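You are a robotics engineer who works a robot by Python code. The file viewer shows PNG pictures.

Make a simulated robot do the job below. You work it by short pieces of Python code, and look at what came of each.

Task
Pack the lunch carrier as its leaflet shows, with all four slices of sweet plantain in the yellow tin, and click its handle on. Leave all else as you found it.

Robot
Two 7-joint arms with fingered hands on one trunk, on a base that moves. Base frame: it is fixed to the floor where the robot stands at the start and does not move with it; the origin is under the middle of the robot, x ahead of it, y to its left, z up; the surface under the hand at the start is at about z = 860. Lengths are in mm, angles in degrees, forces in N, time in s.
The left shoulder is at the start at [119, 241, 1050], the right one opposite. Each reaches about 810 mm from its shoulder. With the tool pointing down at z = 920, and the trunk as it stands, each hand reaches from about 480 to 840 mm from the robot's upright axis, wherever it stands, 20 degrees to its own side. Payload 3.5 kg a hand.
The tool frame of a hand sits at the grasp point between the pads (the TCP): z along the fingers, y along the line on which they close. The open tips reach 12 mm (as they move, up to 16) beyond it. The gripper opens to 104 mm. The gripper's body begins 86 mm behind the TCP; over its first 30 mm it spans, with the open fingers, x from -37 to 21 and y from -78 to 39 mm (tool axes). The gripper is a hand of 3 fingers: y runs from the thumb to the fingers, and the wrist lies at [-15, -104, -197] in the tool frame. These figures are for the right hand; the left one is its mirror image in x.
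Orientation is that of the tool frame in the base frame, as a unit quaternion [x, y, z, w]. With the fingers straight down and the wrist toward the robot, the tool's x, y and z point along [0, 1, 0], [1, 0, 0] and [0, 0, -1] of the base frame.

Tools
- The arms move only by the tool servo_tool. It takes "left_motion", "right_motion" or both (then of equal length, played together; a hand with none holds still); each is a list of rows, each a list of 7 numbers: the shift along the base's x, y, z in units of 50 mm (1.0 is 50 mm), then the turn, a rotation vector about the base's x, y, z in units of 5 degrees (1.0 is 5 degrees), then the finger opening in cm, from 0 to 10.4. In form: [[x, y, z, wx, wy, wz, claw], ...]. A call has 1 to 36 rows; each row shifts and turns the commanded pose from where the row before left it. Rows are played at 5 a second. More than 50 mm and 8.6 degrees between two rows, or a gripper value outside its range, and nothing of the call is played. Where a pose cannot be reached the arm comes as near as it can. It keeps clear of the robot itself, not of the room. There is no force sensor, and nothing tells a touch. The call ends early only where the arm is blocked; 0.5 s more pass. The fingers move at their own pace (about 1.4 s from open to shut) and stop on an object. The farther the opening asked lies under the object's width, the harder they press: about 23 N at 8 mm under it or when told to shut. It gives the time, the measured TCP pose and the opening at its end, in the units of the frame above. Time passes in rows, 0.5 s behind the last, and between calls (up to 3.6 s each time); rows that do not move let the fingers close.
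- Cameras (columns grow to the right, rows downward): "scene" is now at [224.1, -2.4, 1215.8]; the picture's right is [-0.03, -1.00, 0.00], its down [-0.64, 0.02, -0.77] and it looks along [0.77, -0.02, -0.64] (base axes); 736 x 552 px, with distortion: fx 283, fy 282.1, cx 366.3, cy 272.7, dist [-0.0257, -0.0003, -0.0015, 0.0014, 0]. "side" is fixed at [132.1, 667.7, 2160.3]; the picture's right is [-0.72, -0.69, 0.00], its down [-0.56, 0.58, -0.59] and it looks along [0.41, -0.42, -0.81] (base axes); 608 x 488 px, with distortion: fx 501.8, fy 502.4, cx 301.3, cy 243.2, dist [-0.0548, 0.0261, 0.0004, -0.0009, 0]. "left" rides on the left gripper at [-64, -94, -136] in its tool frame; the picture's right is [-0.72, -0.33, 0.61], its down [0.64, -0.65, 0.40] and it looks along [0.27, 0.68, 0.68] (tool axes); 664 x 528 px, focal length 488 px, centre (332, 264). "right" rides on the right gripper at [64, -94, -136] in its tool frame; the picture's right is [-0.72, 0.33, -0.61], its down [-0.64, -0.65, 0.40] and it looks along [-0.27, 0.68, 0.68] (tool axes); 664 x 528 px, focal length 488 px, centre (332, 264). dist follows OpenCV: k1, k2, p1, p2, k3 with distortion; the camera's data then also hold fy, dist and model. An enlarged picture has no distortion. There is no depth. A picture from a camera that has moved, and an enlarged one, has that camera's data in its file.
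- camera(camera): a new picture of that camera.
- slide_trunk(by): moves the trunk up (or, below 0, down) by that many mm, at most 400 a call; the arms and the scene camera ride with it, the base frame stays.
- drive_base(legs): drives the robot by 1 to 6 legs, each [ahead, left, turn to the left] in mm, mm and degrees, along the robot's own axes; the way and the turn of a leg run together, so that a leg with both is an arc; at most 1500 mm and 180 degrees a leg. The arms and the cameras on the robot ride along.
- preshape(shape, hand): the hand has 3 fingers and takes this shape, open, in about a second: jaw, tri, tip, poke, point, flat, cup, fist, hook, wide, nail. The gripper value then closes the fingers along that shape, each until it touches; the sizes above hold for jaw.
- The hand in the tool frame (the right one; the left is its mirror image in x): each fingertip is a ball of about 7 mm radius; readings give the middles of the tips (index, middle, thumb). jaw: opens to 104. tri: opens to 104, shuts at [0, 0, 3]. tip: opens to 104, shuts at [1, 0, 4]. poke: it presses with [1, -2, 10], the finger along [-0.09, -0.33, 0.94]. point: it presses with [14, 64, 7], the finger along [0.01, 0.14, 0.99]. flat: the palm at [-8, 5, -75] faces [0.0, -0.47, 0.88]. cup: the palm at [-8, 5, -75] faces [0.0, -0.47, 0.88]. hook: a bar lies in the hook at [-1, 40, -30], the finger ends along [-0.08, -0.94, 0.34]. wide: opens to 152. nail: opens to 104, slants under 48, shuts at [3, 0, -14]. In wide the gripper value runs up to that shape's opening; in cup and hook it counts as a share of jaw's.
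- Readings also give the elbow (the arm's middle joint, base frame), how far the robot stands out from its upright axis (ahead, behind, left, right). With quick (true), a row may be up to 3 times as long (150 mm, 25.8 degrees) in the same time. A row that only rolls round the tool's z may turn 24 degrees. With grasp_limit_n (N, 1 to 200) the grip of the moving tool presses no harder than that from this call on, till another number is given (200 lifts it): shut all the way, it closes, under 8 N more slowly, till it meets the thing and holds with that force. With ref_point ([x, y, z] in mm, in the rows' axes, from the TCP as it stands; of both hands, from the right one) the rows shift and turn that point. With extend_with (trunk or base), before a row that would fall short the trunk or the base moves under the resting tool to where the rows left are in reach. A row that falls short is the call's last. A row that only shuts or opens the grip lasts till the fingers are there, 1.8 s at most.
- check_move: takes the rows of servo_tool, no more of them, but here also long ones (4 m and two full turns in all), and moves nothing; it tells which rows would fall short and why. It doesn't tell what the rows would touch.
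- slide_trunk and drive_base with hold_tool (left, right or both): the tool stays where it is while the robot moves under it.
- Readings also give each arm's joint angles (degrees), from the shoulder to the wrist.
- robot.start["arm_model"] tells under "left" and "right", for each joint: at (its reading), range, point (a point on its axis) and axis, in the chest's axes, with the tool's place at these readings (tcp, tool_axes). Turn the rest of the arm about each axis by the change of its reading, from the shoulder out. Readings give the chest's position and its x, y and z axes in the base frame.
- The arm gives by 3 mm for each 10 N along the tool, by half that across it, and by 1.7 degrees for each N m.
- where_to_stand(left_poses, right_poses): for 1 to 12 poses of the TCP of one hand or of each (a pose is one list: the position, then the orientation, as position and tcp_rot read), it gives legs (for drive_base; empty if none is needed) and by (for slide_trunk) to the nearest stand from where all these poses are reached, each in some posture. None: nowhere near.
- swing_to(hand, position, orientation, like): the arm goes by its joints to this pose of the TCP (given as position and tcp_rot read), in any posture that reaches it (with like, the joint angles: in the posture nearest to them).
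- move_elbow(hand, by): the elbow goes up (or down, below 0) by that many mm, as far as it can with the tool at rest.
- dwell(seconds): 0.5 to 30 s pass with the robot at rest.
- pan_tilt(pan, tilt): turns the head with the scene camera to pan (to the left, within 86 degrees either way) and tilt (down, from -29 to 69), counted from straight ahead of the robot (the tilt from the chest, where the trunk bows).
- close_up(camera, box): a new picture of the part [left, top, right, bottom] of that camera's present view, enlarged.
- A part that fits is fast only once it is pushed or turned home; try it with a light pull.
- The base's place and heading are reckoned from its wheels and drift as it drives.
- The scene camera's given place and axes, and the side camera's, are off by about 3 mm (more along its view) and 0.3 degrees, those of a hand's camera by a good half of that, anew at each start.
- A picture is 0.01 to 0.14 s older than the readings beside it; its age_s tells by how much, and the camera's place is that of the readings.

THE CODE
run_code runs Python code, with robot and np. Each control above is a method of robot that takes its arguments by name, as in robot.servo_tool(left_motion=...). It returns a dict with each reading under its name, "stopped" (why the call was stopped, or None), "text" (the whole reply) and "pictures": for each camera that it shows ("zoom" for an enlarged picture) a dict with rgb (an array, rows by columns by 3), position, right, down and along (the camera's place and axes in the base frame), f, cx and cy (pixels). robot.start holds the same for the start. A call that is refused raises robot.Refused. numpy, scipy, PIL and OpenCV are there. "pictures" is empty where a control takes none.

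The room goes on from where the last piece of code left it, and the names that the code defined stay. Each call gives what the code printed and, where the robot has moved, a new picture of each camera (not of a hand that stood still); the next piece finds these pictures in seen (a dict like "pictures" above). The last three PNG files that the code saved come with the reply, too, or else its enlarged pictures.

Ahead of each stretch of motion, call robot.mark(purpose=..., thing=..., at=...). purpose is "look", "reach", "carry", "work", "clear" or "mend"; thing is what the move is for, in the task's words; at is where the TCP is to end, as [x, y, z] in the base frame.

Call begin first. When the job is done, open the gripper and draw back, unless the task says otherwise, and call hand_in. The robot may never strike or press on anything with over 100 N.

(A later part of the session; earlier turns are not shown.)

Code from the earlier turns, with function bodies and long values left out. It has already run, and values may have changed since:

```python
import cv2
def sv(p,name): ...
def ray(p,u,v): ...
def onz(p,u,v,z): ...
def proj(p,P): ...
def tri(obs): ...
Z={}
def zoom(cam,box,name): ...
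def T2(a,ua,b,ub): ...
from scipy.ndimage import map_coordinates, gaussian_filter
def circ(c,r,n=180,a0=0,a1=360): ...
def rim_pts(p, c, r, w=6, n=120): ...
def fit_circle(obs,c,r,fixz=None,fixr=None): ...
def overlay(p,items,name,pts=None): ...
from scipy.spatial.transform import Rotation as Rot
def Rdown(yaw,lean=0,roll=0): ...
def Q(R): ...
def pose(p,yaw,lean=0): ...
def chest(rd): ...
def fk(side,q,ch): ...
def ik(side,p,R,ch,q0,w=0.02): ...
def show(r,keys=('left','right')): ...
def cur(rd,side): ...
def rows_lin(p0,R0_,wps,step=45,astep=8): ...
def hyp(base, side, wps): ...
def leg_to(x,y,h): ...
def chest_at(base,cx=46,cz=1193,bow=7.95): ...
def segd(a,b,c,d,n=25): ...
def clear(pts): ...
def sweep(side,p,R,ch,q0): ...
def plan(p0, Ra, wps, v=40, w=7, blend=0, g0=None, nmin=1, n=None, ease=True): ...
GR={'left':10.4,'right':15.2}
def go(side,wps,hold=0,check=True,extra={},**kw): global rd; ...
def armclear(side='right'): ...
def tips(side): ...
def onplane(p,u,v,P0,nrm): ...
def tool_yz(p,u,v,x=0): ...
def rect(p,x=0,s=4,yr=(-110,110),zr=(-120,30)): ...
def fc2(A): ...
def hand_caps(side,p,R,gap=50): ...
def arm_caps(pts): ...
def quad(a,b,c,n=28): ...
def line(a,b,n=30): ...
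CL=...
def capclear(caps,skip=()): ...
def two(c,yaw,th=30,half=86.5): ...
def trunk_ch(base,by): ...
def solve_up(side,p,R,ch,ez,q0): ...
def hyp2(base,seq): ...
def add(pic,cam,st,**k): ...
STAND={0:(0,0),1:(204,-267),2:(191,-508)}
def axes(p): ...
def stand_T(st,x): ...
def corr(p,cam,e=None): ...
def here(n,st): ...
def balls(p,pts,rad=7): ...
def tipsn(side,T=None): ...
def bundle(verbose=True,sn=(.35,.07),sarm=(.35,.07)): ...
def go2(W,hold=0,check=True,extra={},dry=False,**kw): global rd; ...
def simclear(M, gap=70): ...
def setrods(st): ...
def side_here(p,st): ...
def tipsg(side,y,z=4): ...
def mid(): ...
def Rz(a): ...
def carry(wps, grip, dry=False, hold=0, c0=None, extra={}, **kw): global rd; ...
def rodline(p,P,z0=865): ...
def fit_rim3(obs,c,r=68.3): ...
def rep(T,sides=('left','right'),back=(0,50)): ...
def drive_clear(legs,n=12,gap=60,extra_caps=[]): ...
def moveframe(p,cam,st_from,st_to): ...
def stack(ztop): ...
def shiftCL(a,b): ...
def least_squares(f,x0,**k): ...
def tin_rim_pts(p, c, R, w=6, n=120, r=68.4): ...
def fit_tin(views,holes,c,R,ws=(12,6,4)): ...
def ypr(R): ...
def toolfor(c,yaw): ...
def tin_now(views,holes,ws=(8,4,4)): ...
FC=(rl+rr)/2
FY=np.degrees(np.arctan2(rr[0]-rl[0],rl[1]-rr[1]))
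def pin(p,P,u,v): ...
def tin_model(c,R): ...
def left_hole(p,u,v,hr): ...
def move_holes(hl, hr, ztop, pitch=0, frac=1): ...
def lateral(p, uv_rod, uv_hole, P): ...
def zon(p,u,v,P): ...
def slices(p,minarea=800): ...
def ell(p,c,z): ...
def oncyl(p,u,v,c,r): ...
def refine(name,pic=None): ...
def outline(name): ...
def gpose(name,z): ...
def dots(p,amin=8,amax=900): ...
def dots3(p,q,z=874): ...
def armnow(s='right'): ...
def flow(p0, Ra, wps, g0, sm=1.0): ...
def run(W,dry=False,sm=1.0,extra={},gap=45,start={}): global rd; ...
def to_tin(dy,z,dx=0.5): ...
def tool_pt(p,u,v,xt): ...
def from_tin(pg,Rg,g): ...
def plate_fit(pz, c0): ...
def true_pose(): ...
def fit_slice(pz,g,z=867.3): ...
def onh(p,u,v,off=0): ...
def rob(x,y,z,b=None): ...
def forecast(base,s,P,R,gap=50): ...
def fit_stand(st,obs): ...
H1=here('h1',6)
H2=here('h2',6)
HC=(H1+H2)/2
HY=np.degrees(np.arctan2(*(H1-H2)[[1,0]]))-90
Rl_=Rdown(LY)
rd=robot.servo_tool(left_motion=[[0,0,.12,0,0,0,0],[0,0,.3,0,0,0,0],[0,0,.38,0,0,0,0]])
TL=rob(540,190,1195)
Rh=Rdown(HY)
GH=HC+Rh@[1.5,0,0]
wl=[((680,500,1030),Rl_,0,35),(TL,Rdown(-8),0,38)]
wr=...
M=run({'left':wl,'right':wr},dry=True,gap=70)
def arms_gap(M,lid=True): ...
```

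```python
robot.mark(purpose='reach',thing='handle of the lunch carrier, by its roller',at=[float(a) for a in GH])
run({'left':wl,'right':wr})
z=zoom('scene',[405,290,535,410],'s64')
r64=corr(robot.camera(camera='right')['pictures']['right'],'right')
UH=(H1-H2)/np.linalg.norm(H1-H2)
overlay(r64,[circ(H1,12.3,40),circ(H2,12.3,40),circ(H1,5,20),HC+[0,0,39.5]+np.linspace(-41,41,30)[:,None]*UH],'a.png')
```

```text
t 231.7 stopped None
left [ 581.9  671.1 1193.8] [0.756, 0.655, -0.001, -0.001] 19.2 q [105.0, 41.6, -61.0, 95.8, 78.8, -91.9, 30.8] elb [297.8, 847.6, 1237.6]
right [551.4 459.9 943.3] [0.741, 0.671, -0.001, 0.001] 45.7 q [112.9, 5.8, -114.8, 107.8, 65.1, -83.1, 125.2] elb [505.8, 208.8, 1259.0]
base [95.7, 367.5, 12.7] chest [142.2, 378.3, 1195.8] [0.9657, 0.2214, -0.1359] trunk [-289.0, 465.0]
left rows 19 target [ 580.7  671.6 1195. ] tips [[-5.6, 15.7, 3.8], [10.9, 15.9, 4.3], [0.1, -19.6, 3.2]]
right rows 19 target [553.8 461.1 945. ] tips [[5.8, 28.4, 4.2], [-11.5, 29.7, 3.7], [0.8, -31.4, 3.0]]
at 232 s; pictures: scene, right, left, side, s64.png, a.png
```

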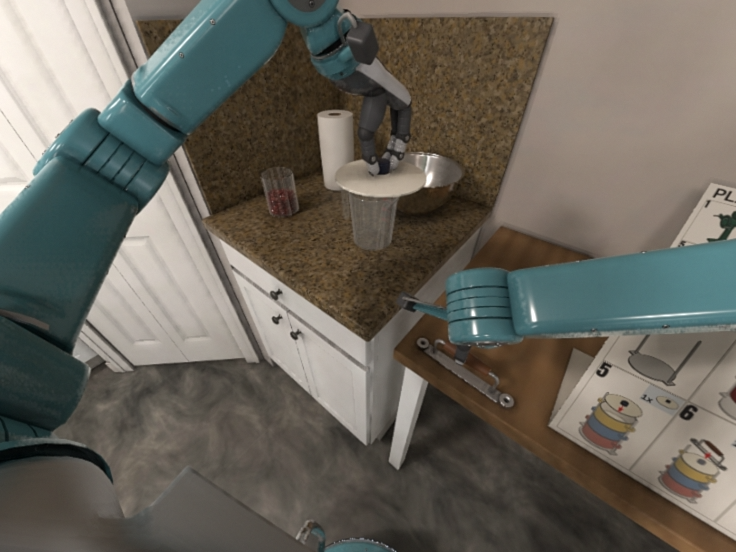

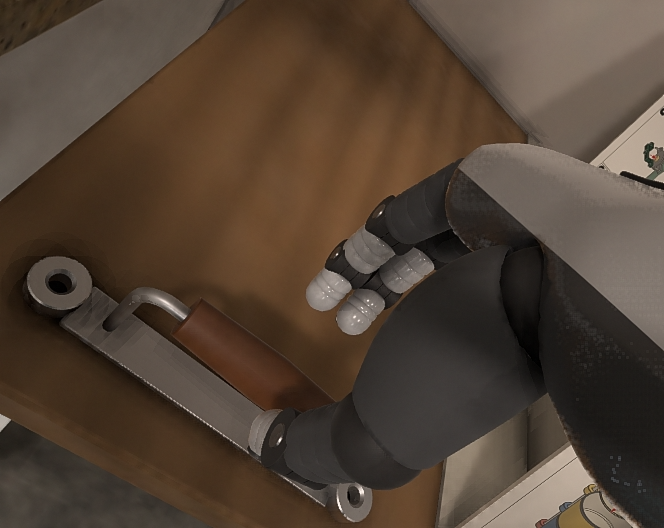

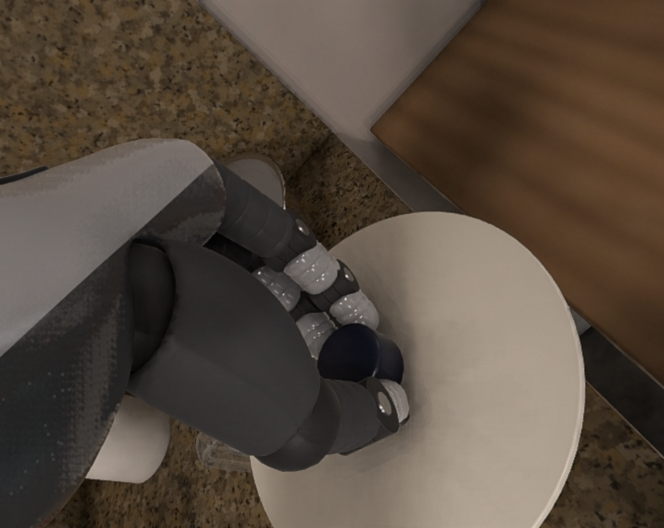

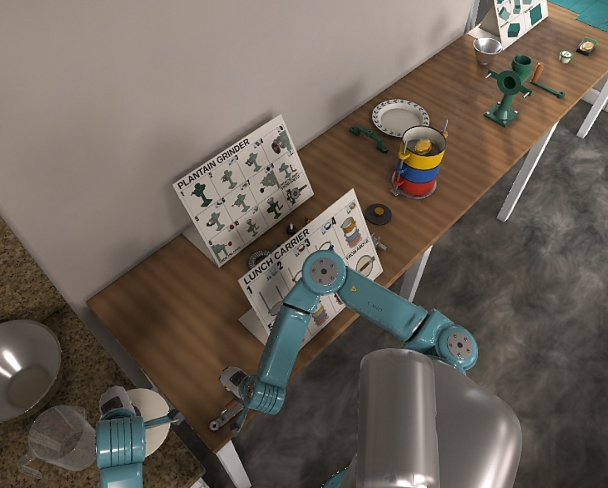

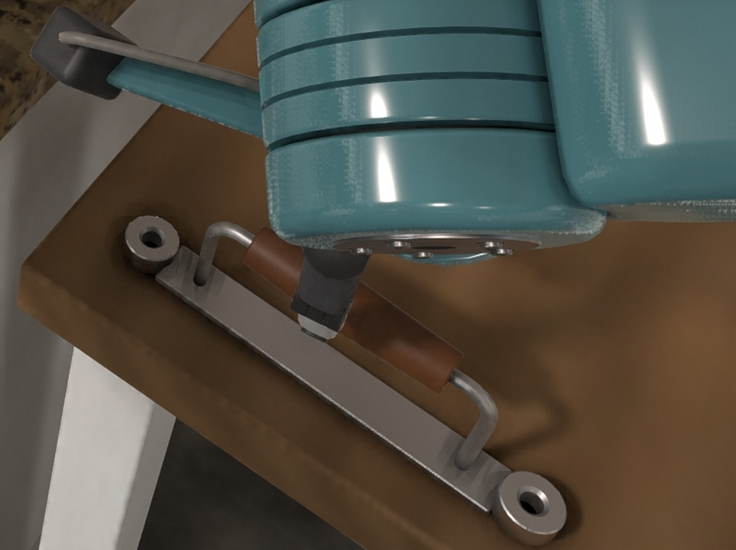

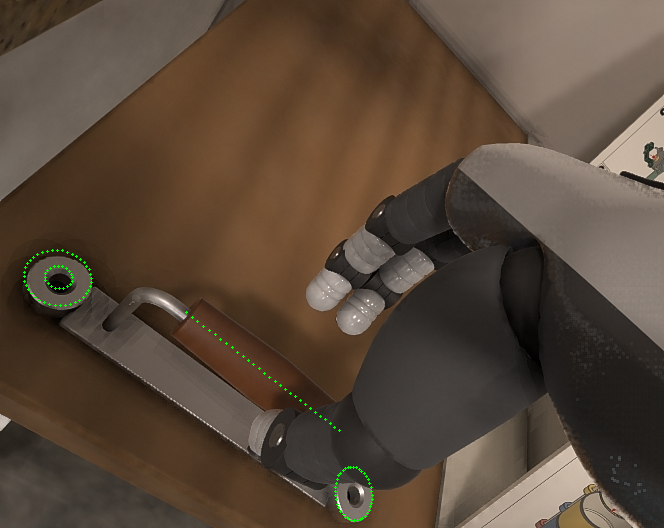

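```python
b1=onz(r64,59,282.3,871.2); b2=onz(r64,352.3,495.5,871.2); print(b1,b2,np.linalg.norm(b1-b2))
hc_=(b1+b2)/2; hy_=np.degrees(np.arctan2(*(b1-b2)[[1,0]]))-90; print(hc_,hy_)
Rh=Rdown((hy_+HY)/2); GH=hc_+Rh@[1.6,0.8,0]; GH[2]=913
run({'right':[(GH,Rh,4.5,12)]},sm=0.5)
rd=robot.servo_tool(right_motion=[[0,0,0,0,0,0,0]],grasp_limit_n=200); GR['right']=0; show(rd,('right',)); print(rd['right_fingertips'])
z=zoom('scene',[405,290,535,410],'s65')
```

```text
[560.6 543.7 871.2] [543.4 374.5 871.2] 170.0746472366872
[552.  459.1 871.2] -5.785702808524974
t 233.0 stopped None
right [554.5 459.9 912.6] [0.741, 0.671, -0.001, 0.001] 45.7 q [109.1, 5.0, -117.2, 106.1, 61.3, -81.9, 126.6] elb [508.8, 215.5, 1238.4]
base [95.8, 367.5, 12.7] chest [142.3, 378.3, 1195.8] [0.9656, 0.2214, -0.136] trunk [-289.0, 465.0]
right rows 4 target [552.9 460.6 913. ] tips [[5.8, 28.4, 4.2], [-11.5, 29.7, 3.7], [0.8, -31.4, 3.0]]
t 234.7 stopped None
right [554.7 460.  912.5] [0.741, 0.671, -0.001, 0.001] 19.2 q [109.1, 4.9, -117.2, 106.0, 61.3, -81.9, 126.6] elb [508.8, 215.5, 1238.4]
base [95.8, 367.5, 12.7] chest [142.4, 378.3, 1195.8] [0.9656, 0.2214, -0.136] trunk [-289.0, 465.0]
[[6.3, 13.9, 2.5], [-10.8, 14.2, 3.9], [0.1, -19.4, 3.9]]
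at 235 s; pictures: scene, right, side, s65.png
```

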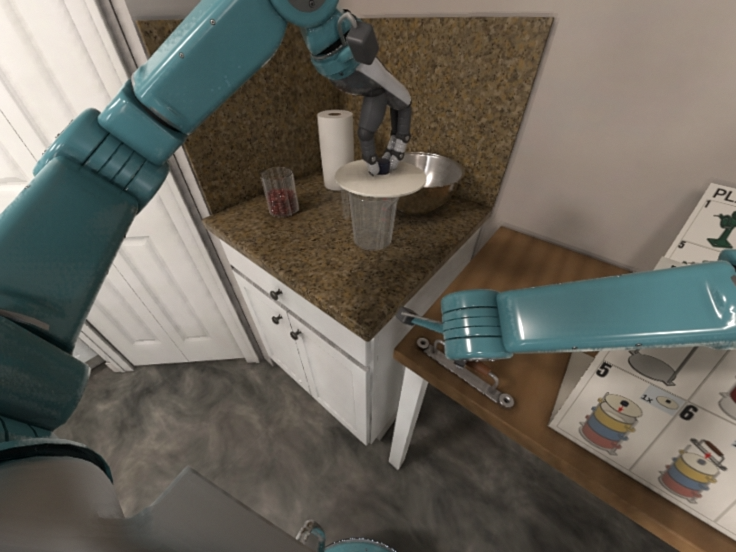

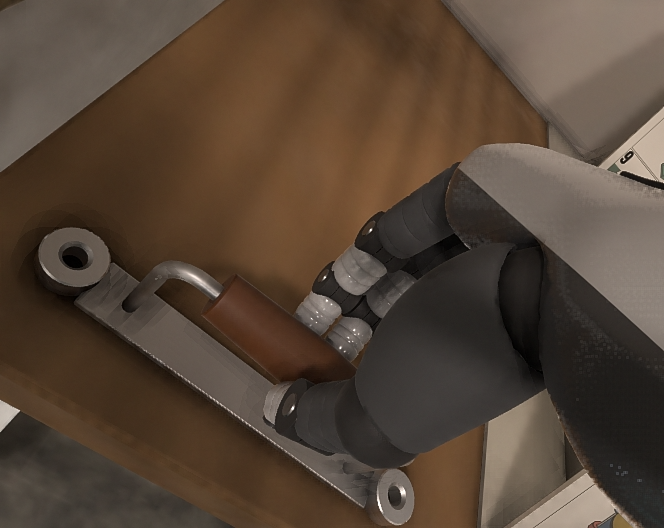

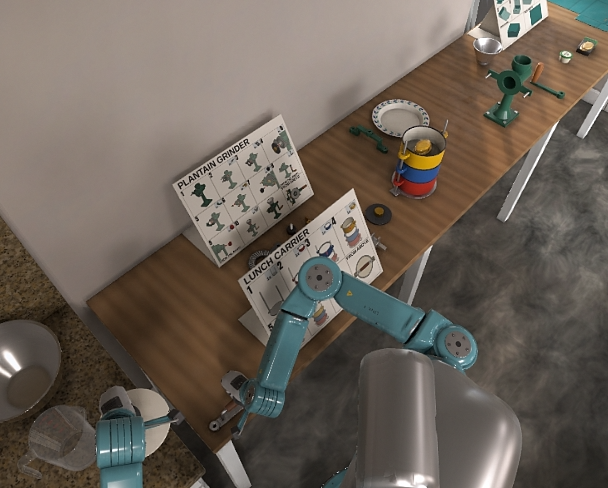

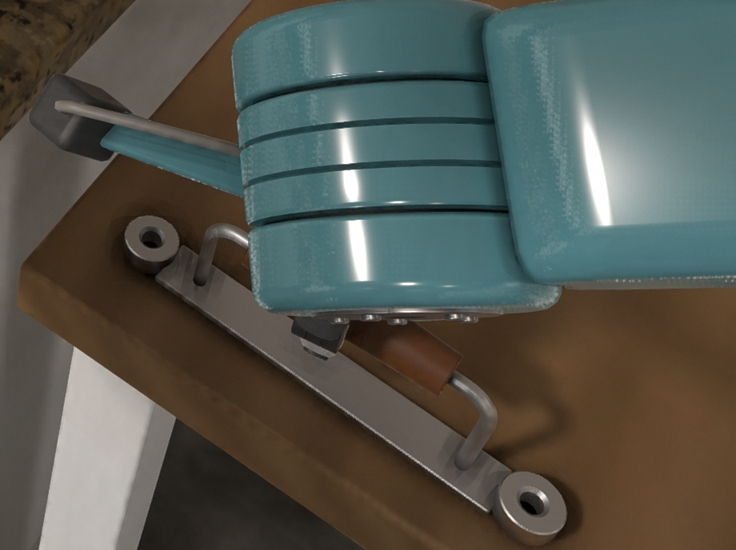

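```python
zoom('right',[10,200,150,311],'r65a'); zoom('right',[330,430,452,527],'r65b'); P65=cur(rd,'right')
TR=rob(520,-220,1215); print(TR)
robot.mark(purpose='carry',thing='handle of the lunch carrier, onto the rods',at=[float(FC[0]),float(FC[1]),1133])
p=cur(rd,'right')[0]
wr=[(p+[0,0,35],Rh,0,18),(p+[6,-15,160],Rh,0,36),((590,385,1190),Rh,0,36),(TR,Rh,0,36)]
M=run({'right':wr},dry=True)
Pn=p+np.cumsum(np.array(M['right_motion'])[:,:3]*50,0)
print([min(capclear([(a+[0,0,-47]+UH*86,a+[0,0,-47]-UH*86,14)]).values()) for a in Pn])
run({'right':wr})
zoom('right',[10,200,150,311],'r66a')
```

```text
[ 651.4  267.2 1215. ]
15 rows every row is in reach
right {'rodL': 476, 'rodR': 600, 'leaf1': 69, 'leaf2': 368, 'grinder': 967, 'wall': 389, 'pins': 927, 'stack': 495, 'jug': 270} q [137.  43. -99. 101.  85. -93.  74.] elbow [ 442.   13. 1341.]
[[555.0, 460.0, 917.0], [555.0, 460.0, 930.0], [555.0, 459.0, 953.0], [556.0, 456.0, 985.0], [558.0, 451.0, 1020.0], [560.0, 446.0, 1056.0], [565.0, 436.0, 1089.0], [573.0, 421.0, 1120.0], [580.0, 405.0, 1152.0], [590.0, 386.0, 1179.0], [603.0, 361.0, 1195.0], [619.0, 330.0, 1202.0], [635.0, 298.0, 1208.0], [647.0, 275.0, 1213.0], [651.0, 267.0, 1215.0]]
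[51, 52, 55, 59, 65, 73, 77, 77, 80, 83, 76, 62, 48, 40, 38]
t 238.2 stopped None
right [ 648.9  269.7 1214.8] [0.744, 0.668, 0.0, -0.004] 15.4 q [135.9, 42.4, -97.3, 101.0, 85.3, -93.7, 74.3] elb [441.9, 13.6, 1337.3]
base [95.8, 367.5, 12.7] chest [142.5, 378.6, 1194.3] [0.9655, 0.2214, -0.1373] trunk [-289.0, 465.0]
right rows 15 target [ 651.4  267.2 1215. ] tips [[4.6, 12.6, 3.5], [-11.4, 14.2, 2.9], [-0.2, -17.0, 3.2]]
at 238 s; pictures: scene, right, side, r65a.png, r65b.png, r66a.png
```

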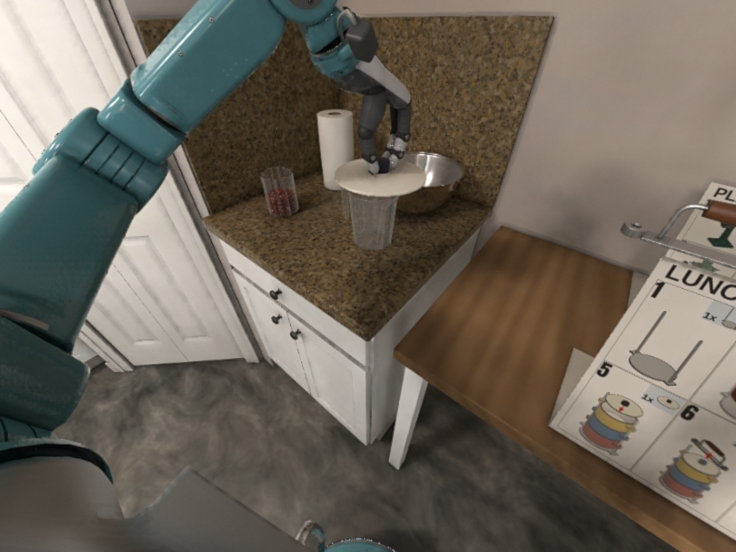

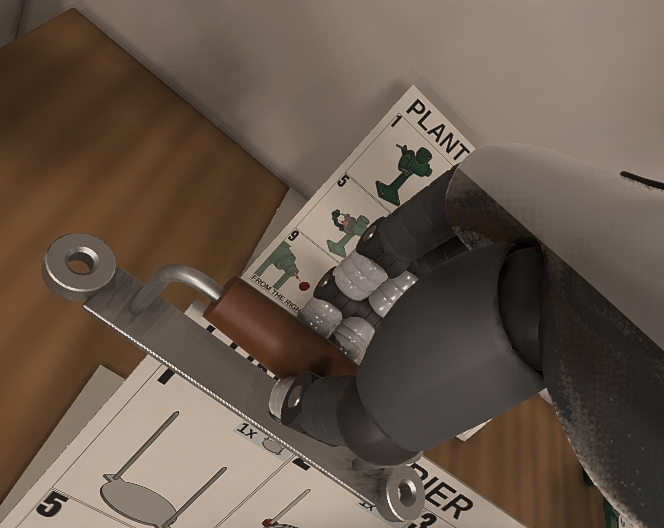

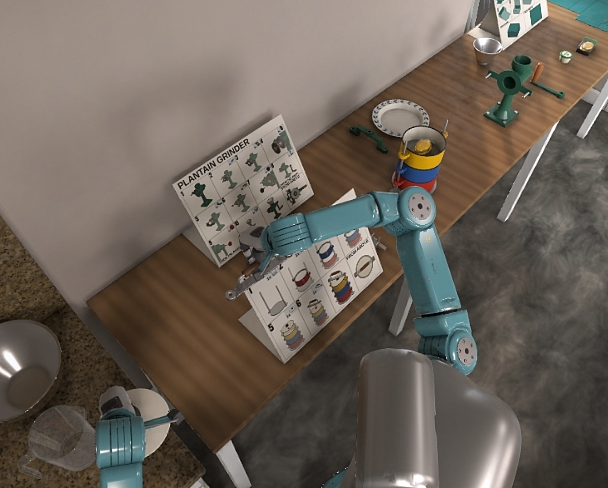

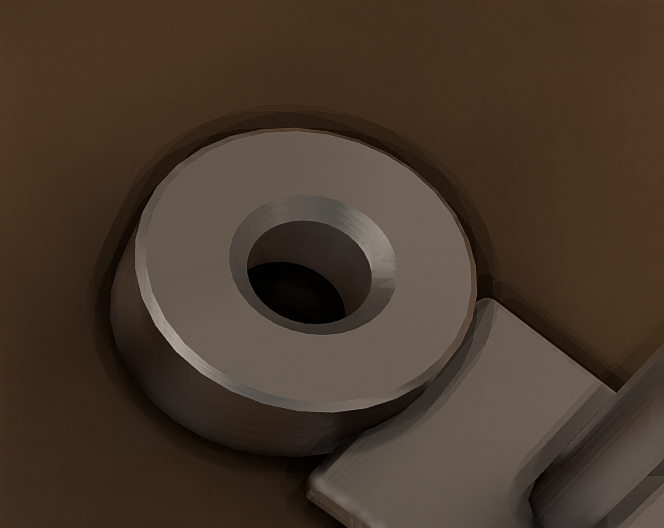

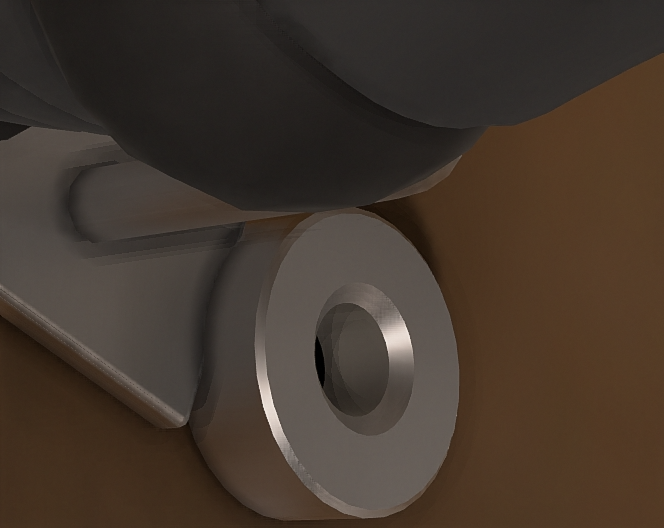

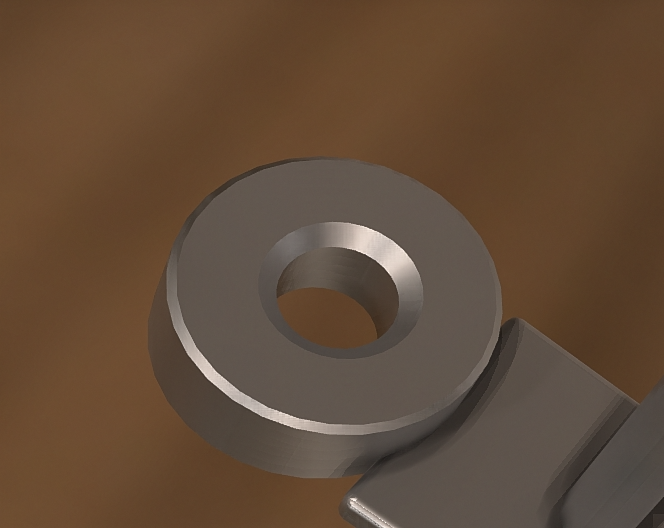

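```python
FC6=(here('rLt',6)+here('rRt',6))/2; print(FC6)
b=FC6-Rz(12.7)@[555,30,0]; print(b)
leg=leg_to(b[0],b[1],12.7); print(leg)
pl_=cur(rd,'left')[0]; pr_=cur(rd,'right')[0]
ex=[(a+[0,0,0],c,4) for a,c in zip(circ(pl_-[0,0,20],70,24),np.roll(circ(pl_-[0,0,20],70,24),1,0))]+[(pr_+[0,0,-44]+UH*90,pr_+[0,0,-44]-UH*90,13)]
drive_clear([leg],n=30,gap=20,extra_caps=ex)
base=(b[0],b[1],12.7)
print(hyp(base,'left',[((FC6[0],FC6[1],1160),Rdown(-8),0),((FC6[0],FC6[1],1075),Rdown(-8),0)]))
forecast(base,'left',[FC6[0],FC6[1],1075],Rdown(-8)); forecast(base,'right',[FC6[0],FC6[1],1130],Rdown(FY))
```

```text
[ 669.9 -484.6 1100.5]
[ 135.1 -635.9 1100.5]
[-182.29357603410642, -987.5092623522042, 0.0]
{'rodL': 53, 'rodR': 56, 'leaf1': 27, 'leaf2': 318, 'grinder': 157, 'wall': 325, 'pins': 152, 'stack': 98, 'jug': 110} [ 135.1 -635.9   12.7]
every row is in reach
left fingertips at the last pose, as now bent (base frame): [[645.0, 510.0, 1073.0], [648.0, 527.0, 1073.0], [612.0, 521.0, 1074.0]]
   left [ 96.  22. -72.  96.  61. -84.  50.] 0.0 [ 416. -236. 1191.] {'rodL': 61, 'rodR': 70, 'stack': 28}
   right [ 125.   -3. -100.   71.   82.  -93.   97.] 0.0 [ 511. -750. 1322.] {'rodL': 76, 'rodR': 72, 'stack': 67}
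at 238 s; pictures: scene, side
```

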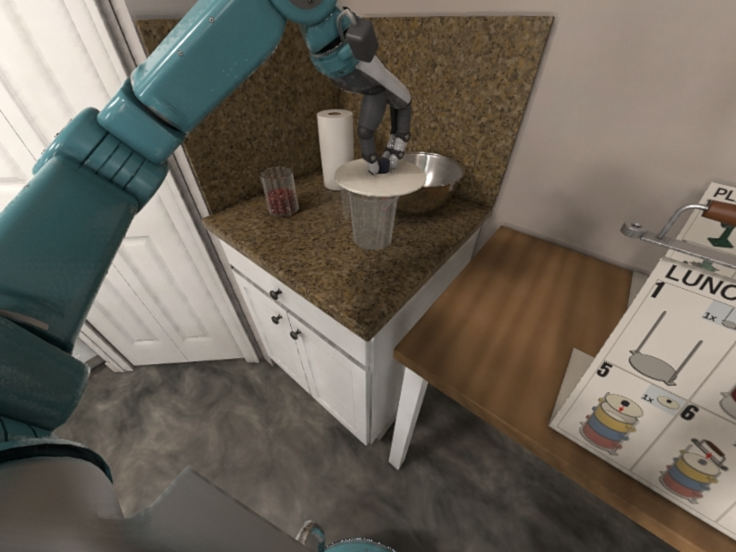

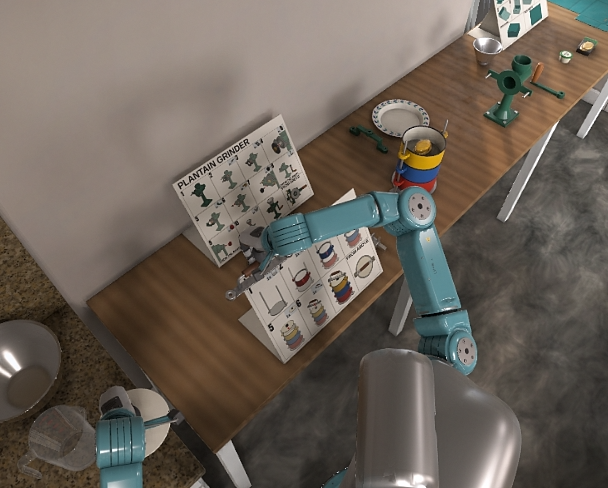

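```python
robot.mark(purpose='carry',thing='lid and handle, to the lunch carrier',at=[float(FC6[0]),float(FC6[1]),1077])
leg=leg_to(135,-605,12.7)
rd=robot.drive_base(legs=[leg]); show(rd); print(rd['left_fingertips'],rd['right_fingertips'])
STAND[7]=tuple(int(round(a)) for a in rd['robot x, y, heading'][:2])
pic=corr(robot.camera(camera='scene')['pictures']['scene'],'scene')
uv=proj(pic,[here('rLt',5),here('rRt',5),here('rLb',5),here('rRb',5)]); print(uv)
c=uv[:2].mean(0); box=[int(c[0]-70),int(c[1]-45),int(c[0]+70),int(c[1]+60)]
z=zoom('scene',box,'s70')
```

```text
t 243.4 stopped None
left [ 625.6 -293.6 1194.3] [0.763, 0.646, 0.0, 0.0] 19.7 q [105.2, 41.5, -60.9, 95.7, 78.9, -92.1, 30.8] elb [345.1, -110.1, 1234.1]
right [ 682.9 -697.  1215.4] [0.752, 0.659, 0.0, -0.003] 15.1 q [135.9, 42.3, -97.3, 101.0, 85.2, -93.8, 74.3] elb [473.3, -947.3, 1337.8]
base [134.2, -584.7, 11.5] chest [178.8, -577.9, 1194.9] [0.9701, 0.2001, -0.1373] trunk [-288.0, 466.0]
[[-5.6, 15.7, 3.8], [10.0, 15.7, 3.1], [-0.8, -19.2, 2.8]] [[7.3, 12.7, 3.1], [-11.4, 14.2, 2.9], [0.1, -17.5, 3.4]]
[[456.1 218.3]
 [560.3 267.6]
 [434.5 308.4]
 [505.3 359.3]]
at 243 s; pictures: scene, right, left, side, s70.png
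```

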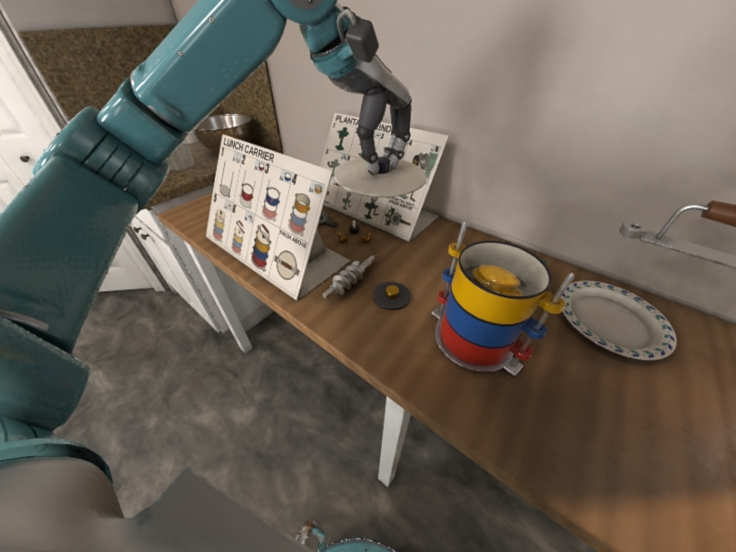

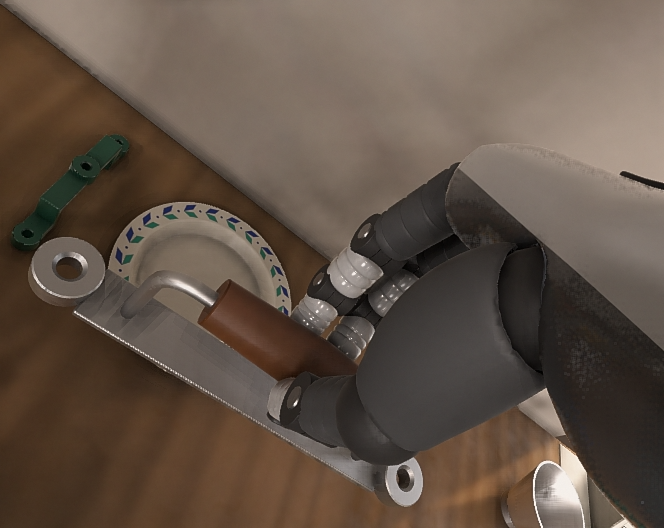

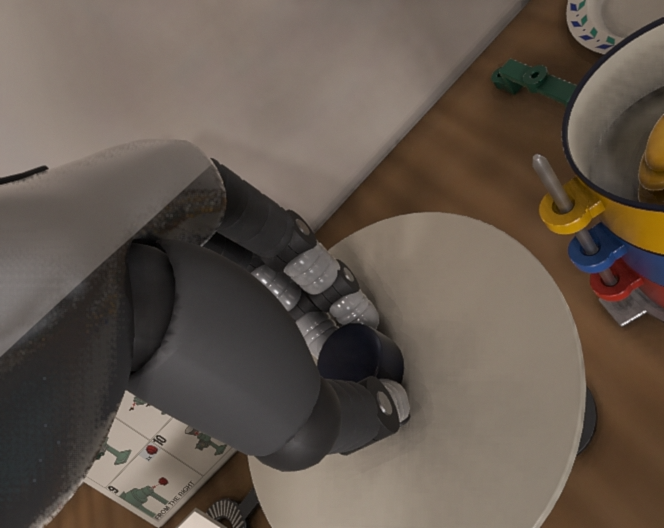

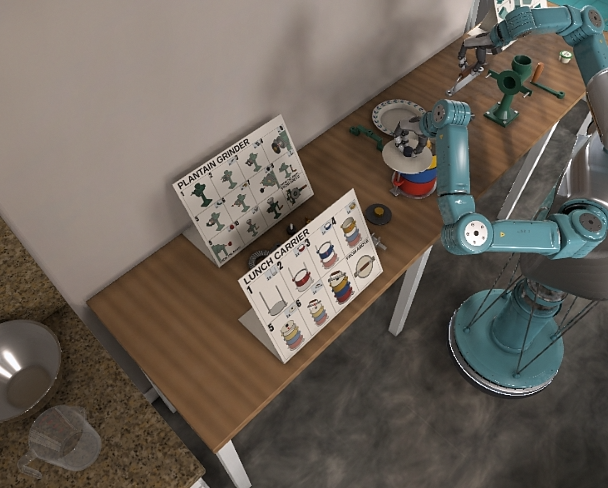

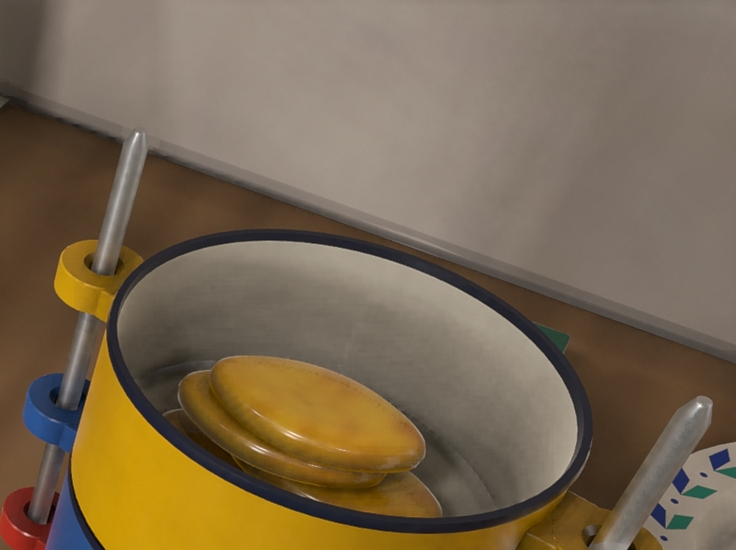

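```python
s70=corr(Z['s70'],'scene')
z=zoom('left',[500,100,664,230],'l70'); l70=corr(z,'left')
print(onz(s70,138,133,1100.5),onz(s70,704,401,1100.4))
lf=corr(robot.camera(camera='left')['pictures']['left'],'left')
print(onz(lf,538,158,1100.5))
```

```text
[ 696.9 -414.1 1100.5] [ 657.  -580.8 1100.4]
[ 697.8 -414.4 1100.5]
at 243 s; pictures: l70.png
```

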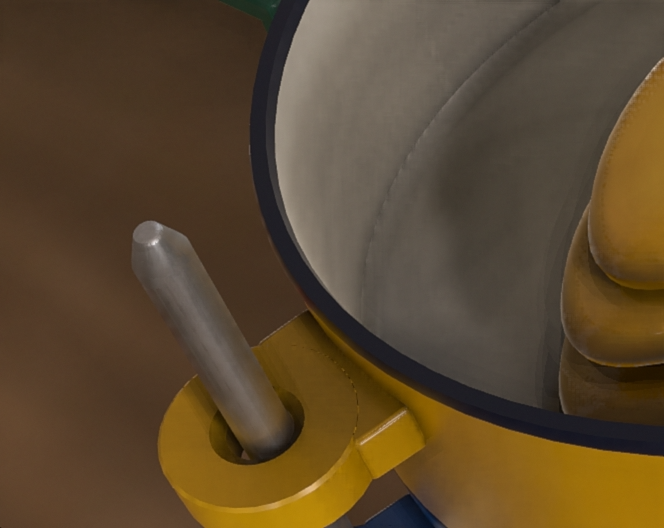

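```python
fit_stand(7,[(s70,'rLt',138,133),(s70,'rRt',704,401),(l70,'rLt',147,233)])
shiftCL(6,7)
rl=here('rLt',7); rr=here('rRt',7); FC=(rl+rr)/2; FY=np.degrees(np.arctan2(*(rl-rr)[[1,0]]))-90; print(rl,rr,FC,FY,onz(l70,147,233,1100.5))
for p in (s70,l70):
    pts=rim_pts(p,[FC[0],FC[1],1058.5],68.4,n=200); print(len(pts),fit_circle([(p,pts)],[FC[0],FC[1],1058.5],68.4,fixz=1058.0),fit_circle([(p,pts)],[FC[0],FC[1],1058.5],68.4,fixr=68.4))
# lid edge in the hand camera, in tool axes
def to_tool(p,side):
    p0,Ra=cur(rd,side); q=dict(p); q.update(position=Ra.T@(p['position']-p0),right=Ra.T@p['right'],down=Ra.T@p['down'],along=Ra.T@p['along']); return q
lt=to_tool(lf,'left'); print(lt['position'])
def lid_edge(p,c,R,r0=70,w=5):
    hsv=cv2.cvtColor(p['rgb'],cv2.COLOR_RGB2HSV).astype(float); im=gaussian_filter(p['rgb'].astype(float),(0.8,0.8,0)); out=[]
    for a in np.radians(np.arange(0,360,3)):
        rs=np.arange(r0-w,r0+w,0.1); uv=proj(p,np.stack([rs*np.cos(a),rs*np.sin(a),0*rs],1)@R.T+c)
        if uv.min()<2 or uv[:,0].max()>im.shape[1]-3 or uv[:,1].max()>im.shape[0]-3: continue
        col=np.stack([map_coordinates(im[...,k],uv.T[::-1],order=1) for k in range(3)],1)
        sat=1-col[:,2]/col[:,0]
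        if sat[-8:].mean()>0.42 and sat[:8].mean()<0.33 and col[:8,0].mean()>80:
            out.append(uv[np.argmax(sat>(sat[-8:].mean()+sat[:8].mean())/2)])
    return np.array(out)
pts=lid_edge(lt,np.array([2,-1.5,16.]),np.eye(3)); print(len(pts))
for zz in (15,16,17,18): print(fit_circle([(lt,pts)],[2,-1.5,zz],70,fixz=zz))
overlay(lt,[circ([2,-1.5,16.],70,120),circ([2,-1.5,-2.5],13,40),circ([2,-1.5,12],13.5,40)],'a.png',pts)
zoom('scene',[320,125,440,215],'s71')
```

```text
[ 3.5 10.1  2.1] [ 0.3 -0.6  0.1  0.1  0.3  0.5]
[ 698.3 -413.9 1100.5] [ 656.9 -580.9 1100.4] [ 677.6 -497.4 1100.5] -13.924259068956246 [ 698.9 -414.3 1100.5]
197 (array([ 676.7, -497. , 1058. ,   68.5]), np.float64(0.1180367919906331)) (array([ 676.2, -497. , 1058.3,   68.4]), np.float64(0.11714186797408388))
51 (array([ 677.9, -497. , 1058. ,   68.9]), np.float64(0.12655920179045665)) (array([ 676.6, -495.7, 1060.2,   68.4]), np.float64(0.11923089333058101))
[ -61.4  -94.  -135.9]
56
(array([ 3.1, -4. , 15. , 70.6]), np.float64(0.10008929470458128))
(array([ 3.5, -3.4, 16. , 71. ]), np.float64(0.10059880751845185))
(array([ 4. , -2.8, 17. , 71.5]), np.float64(0.10112616070352942))
(array([ 4.4, -2.2, 18. , 72. ]), np.float64(0.10163680013961596))
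at 243 s; pictures: a.png, s71.png
```

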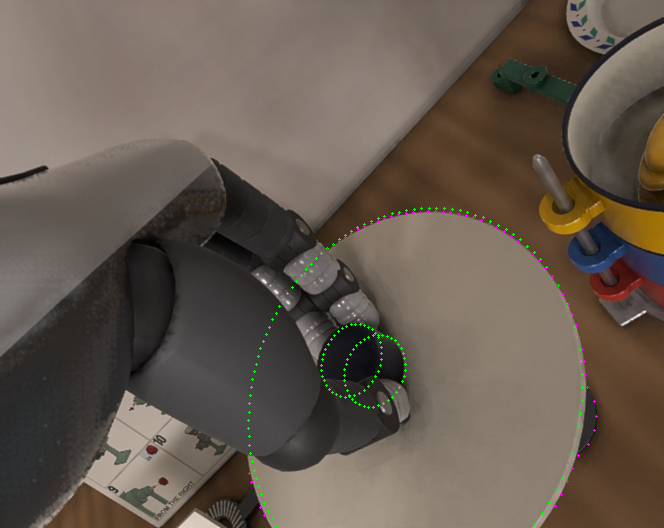

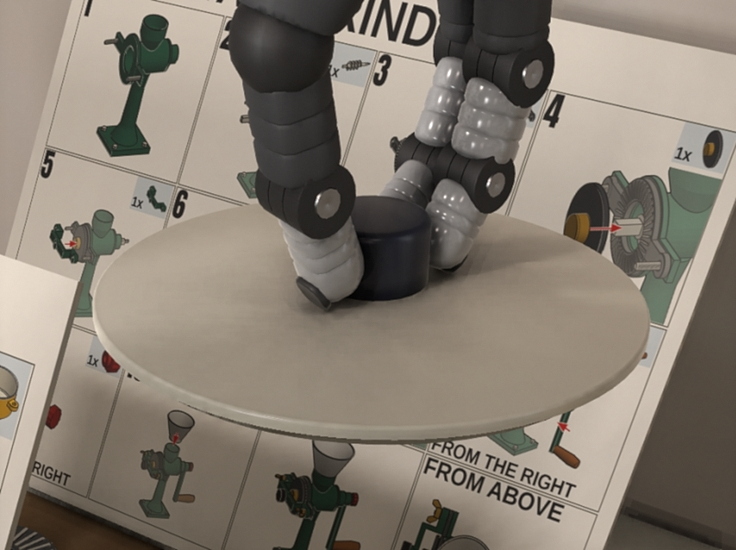

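```python
s71=corr(Z['s71'],'scene'); p0,Ra=cur(rd,'left'); LO=np.array([2.3,-2.2,15.5])
overlay(s71,[circ(LO,70,120)@Ra.T+p0,circ([LO[0],LO[1],-2.5],13,40)@Ra.T+p0],'a.png')
TC=np.array([677.2,-497,1058.5]); Rl_=Rdown(-10)
def lidT(z): 
    q=TC-Rl_@[LO[0],LO[1],0]; q[2]=z; return q
robot.mark(purpose='carry',thing='lid, onto the yellow tin',at=[float(a) for a in lidT(1076)])
wl=[(lidT(1165)+[-6,25,0],Rl_,0,35),(lidT(1140),Rl_,0,20),(lidT(1096),Rl_,0,15)]
M=run({'left':wl},dry=True)
Pn=p0+np.cumsum(np.array(M['left_motion'])[:,:3]*50,0)
print([round(min(np.linalg.norm(np.r_[circ(a+Rl_@LO,70,60),circ(a+Rl_@LO-[0,0,9],66,60)][:,None]-CL[k][0][None],axis=2).min() for k in('rodL','rodR'))-4.5) for a in Pn])
M['right_motion']=[[0,0,0,0,0,0,0]]*len(M['left_motion']); print(arms_gap(M))
```

```text
13 rows every row is in reach
left {'rodL': 57, 'rodR': 72, 'leaf1': 162, 'leaf2': 364, 'grinder': 438, 'wall': 344, 'pins': 408, 'stack': 40, 'jug': 872} q [100.  12. -74.  87.  62. -84.  51.] elbow [ 436. -240. 1212.]
[[628.0, -301.0, 1193.0], [634.0, -324.0, 1189.0], [642.0, -355.0, 1184.0], [650.0, -386.0, 1179.0], [658.0, -417.0, 1174.0], [666.0, -448.0, 1169.0], [672.0, -473.0, 1162.0], [676.0, -489.0, 1150.0], [678.0, -497.0, 1137.0], [679.0, -500.0, 1124.0], [679.0, -500.0, 1110.0], [679.0, -500.0, 1100.0], [679.0, -500.0, 1096.0]]
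[93, 75, 58, 50, 50, 44, 33, 23, 17, 13, 12, 11, 12]
[240, 216, 186, 155, 125, 96, 76, 67, 69, 78, 88, 97, 100]
at 243 s; pictures: scene, side, a.png
```

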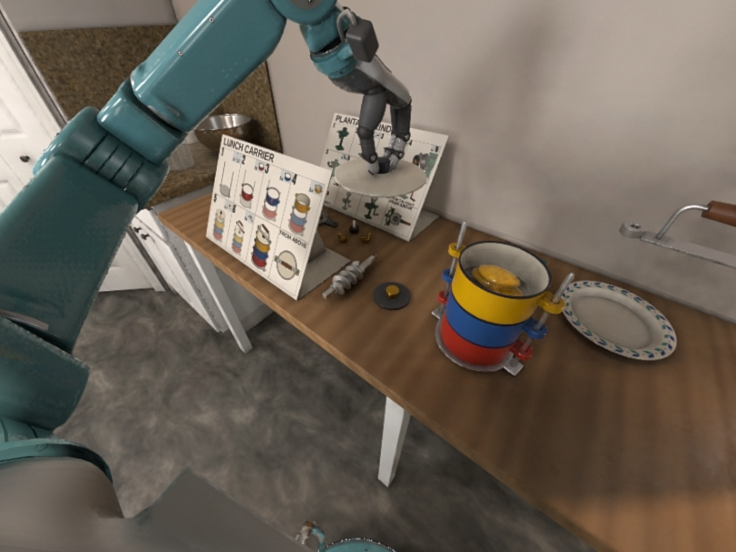

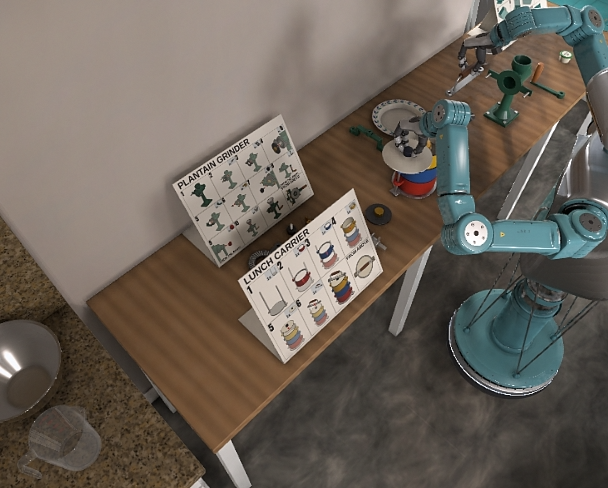

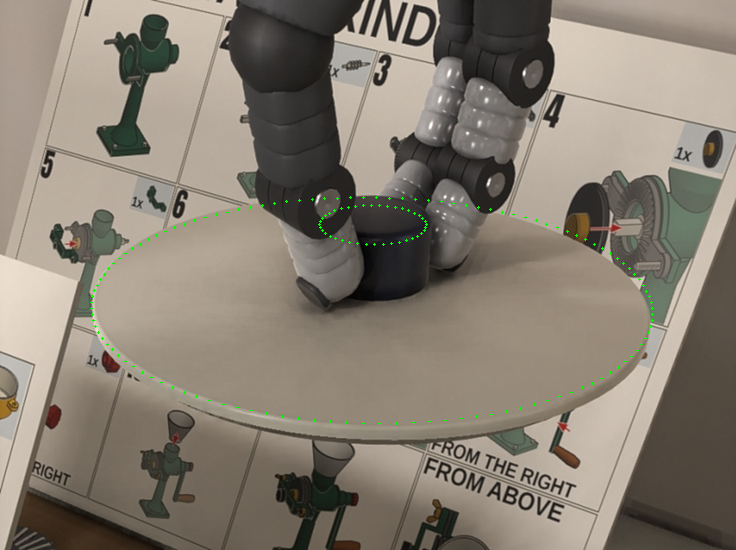

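```python
run({'left':wl})
z=zoom('scene',[435,200,585,312],'s72'); s72=corr(z,'scene')
p0,Ra=cur(rd,'left')
overlay(s72,[circ(LO,70,120)@Ra.T+p0,circ(TC,70,120),np.array([rl,rr])],'a.png')
lf=corr(robot.camera(camera='left')['pictures']['left'],'left')
overlay(lf,[circ(LO,70,120)@Ra.T+p0,circ(TC,70,120),np.array([rl,rr])],'b.png')
```

```text
t 246.3 stopped None
left [ 677.3 -499.1 1095.4] [0.766, 0.643, -0.002, -0.002] 19.8 q [100.6, 12.3, -73.8, 87.4, 62.7, -84.2, 51.2] elb [434.6, -239.8, 1212.1]
base [134.2, -584.9, 11.5] chest [177.8, -575.9, 1193.7] [0.9699, 0.2, -0.1388] trunk [-288.0, 466.0]
left rows 13 target [ 679.  -499.6 1096. ] tips [[-5.6, 15.7, 3.8], [11.6, 16.0, 3.0], [-0.8, -19.2, 2.8]]
at 246 s; pictures: scene, left, side, s72.png, a.png, b.png
```

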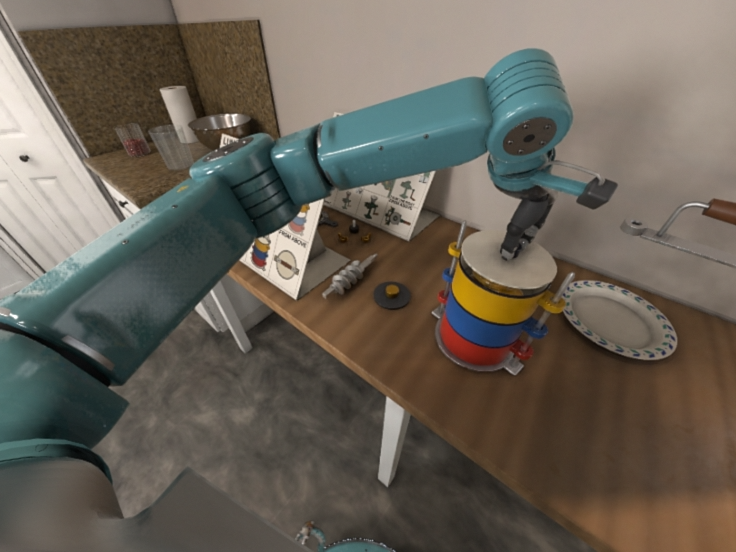

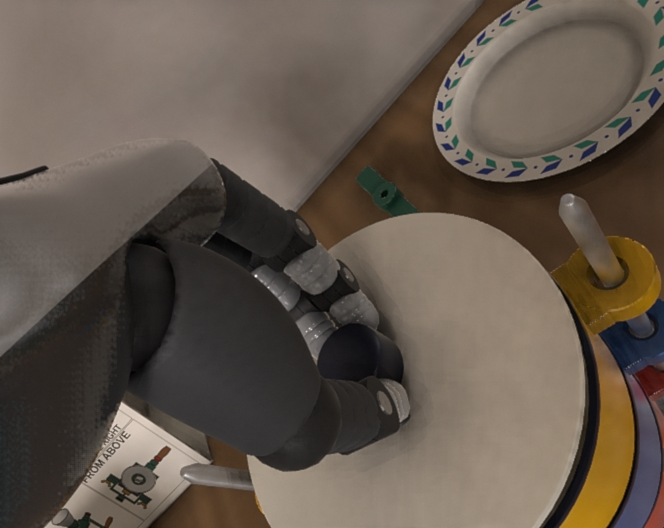

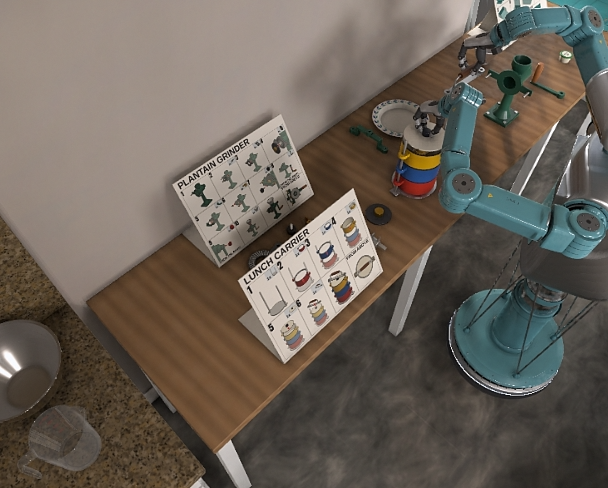

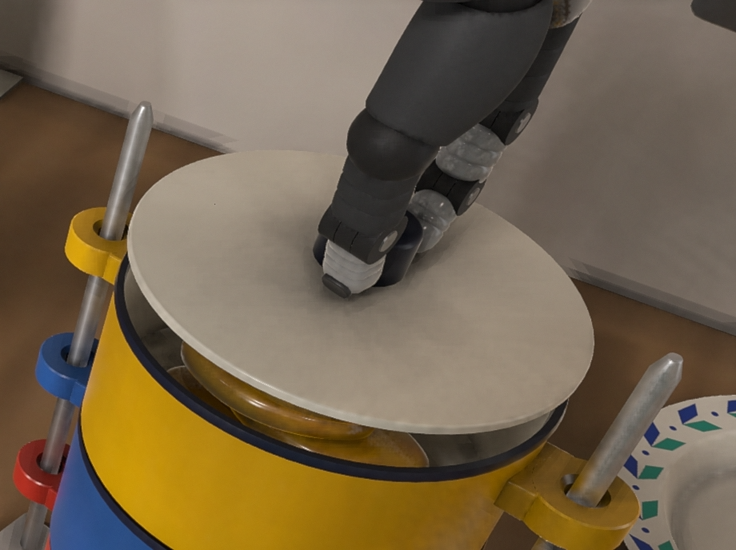

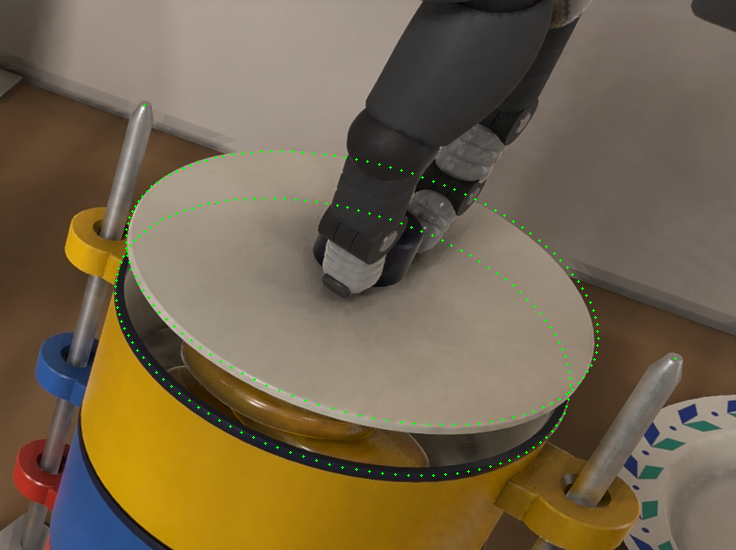

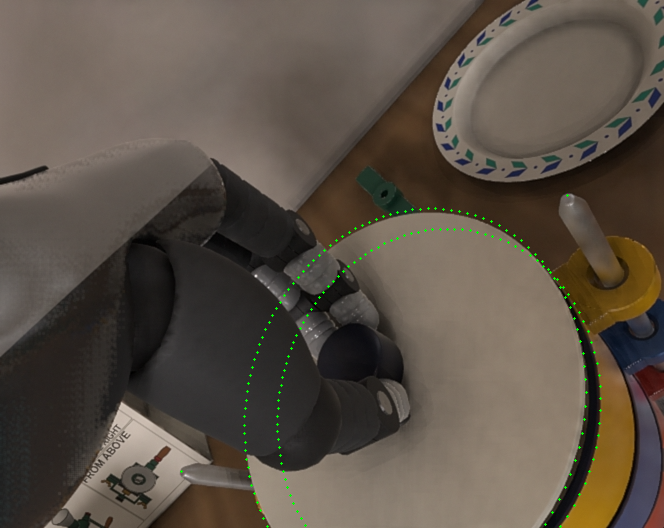

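```python
print(onz(lf,568.5,199,1100.4)-rr,onz(lf,183,472,1100.5)-rl)
t_=lidT(1076.3)+[-0.2,-0.3,0]
run({'left':[(t_+[0,0,11],Rl_,0,7),(t_,Rl_,0,4)]},sm=0.5)
z=zoom('scene',[435,200,585,312],'s73'); s73=corr(z,'scene')
overlay(s73,[circ(TC+[0,0,2.5],69.4,120),circ(TC+[0,0,20.5],13,40)],'a.png')
z=zoom('side',[385,110,465,174],'sd')
```

```text
[-1.2  0.8 -0. ] [-0.9 -0.7 -0. ]
t 247.6 stopped None
left [ 679.3 -499.8 1078. ] [0.767, 0.642, 0.003, 0.003] 19.8 q [98.6, 12.8, -74.8, 88.7, 60.5, -82.6, 52.2] elb [434.3, -237.9, 1201.7]
base [134.2, -584.9, 11.5] chest [177.7, -575.9, 1193.7] [0.9699, 0.2001, -0.1387] trunk [-288.0, 466.0]
left rows 5 target [ 678.8 -499.9 1076.3] tips [[-5.6, 15.7, 3.8], [11.6, 16.0, 3.0], [-0.8, -19.2, 2.8]]
at 248 s; pictures: scene, left, side, s73.png, a.png, sd.png
```

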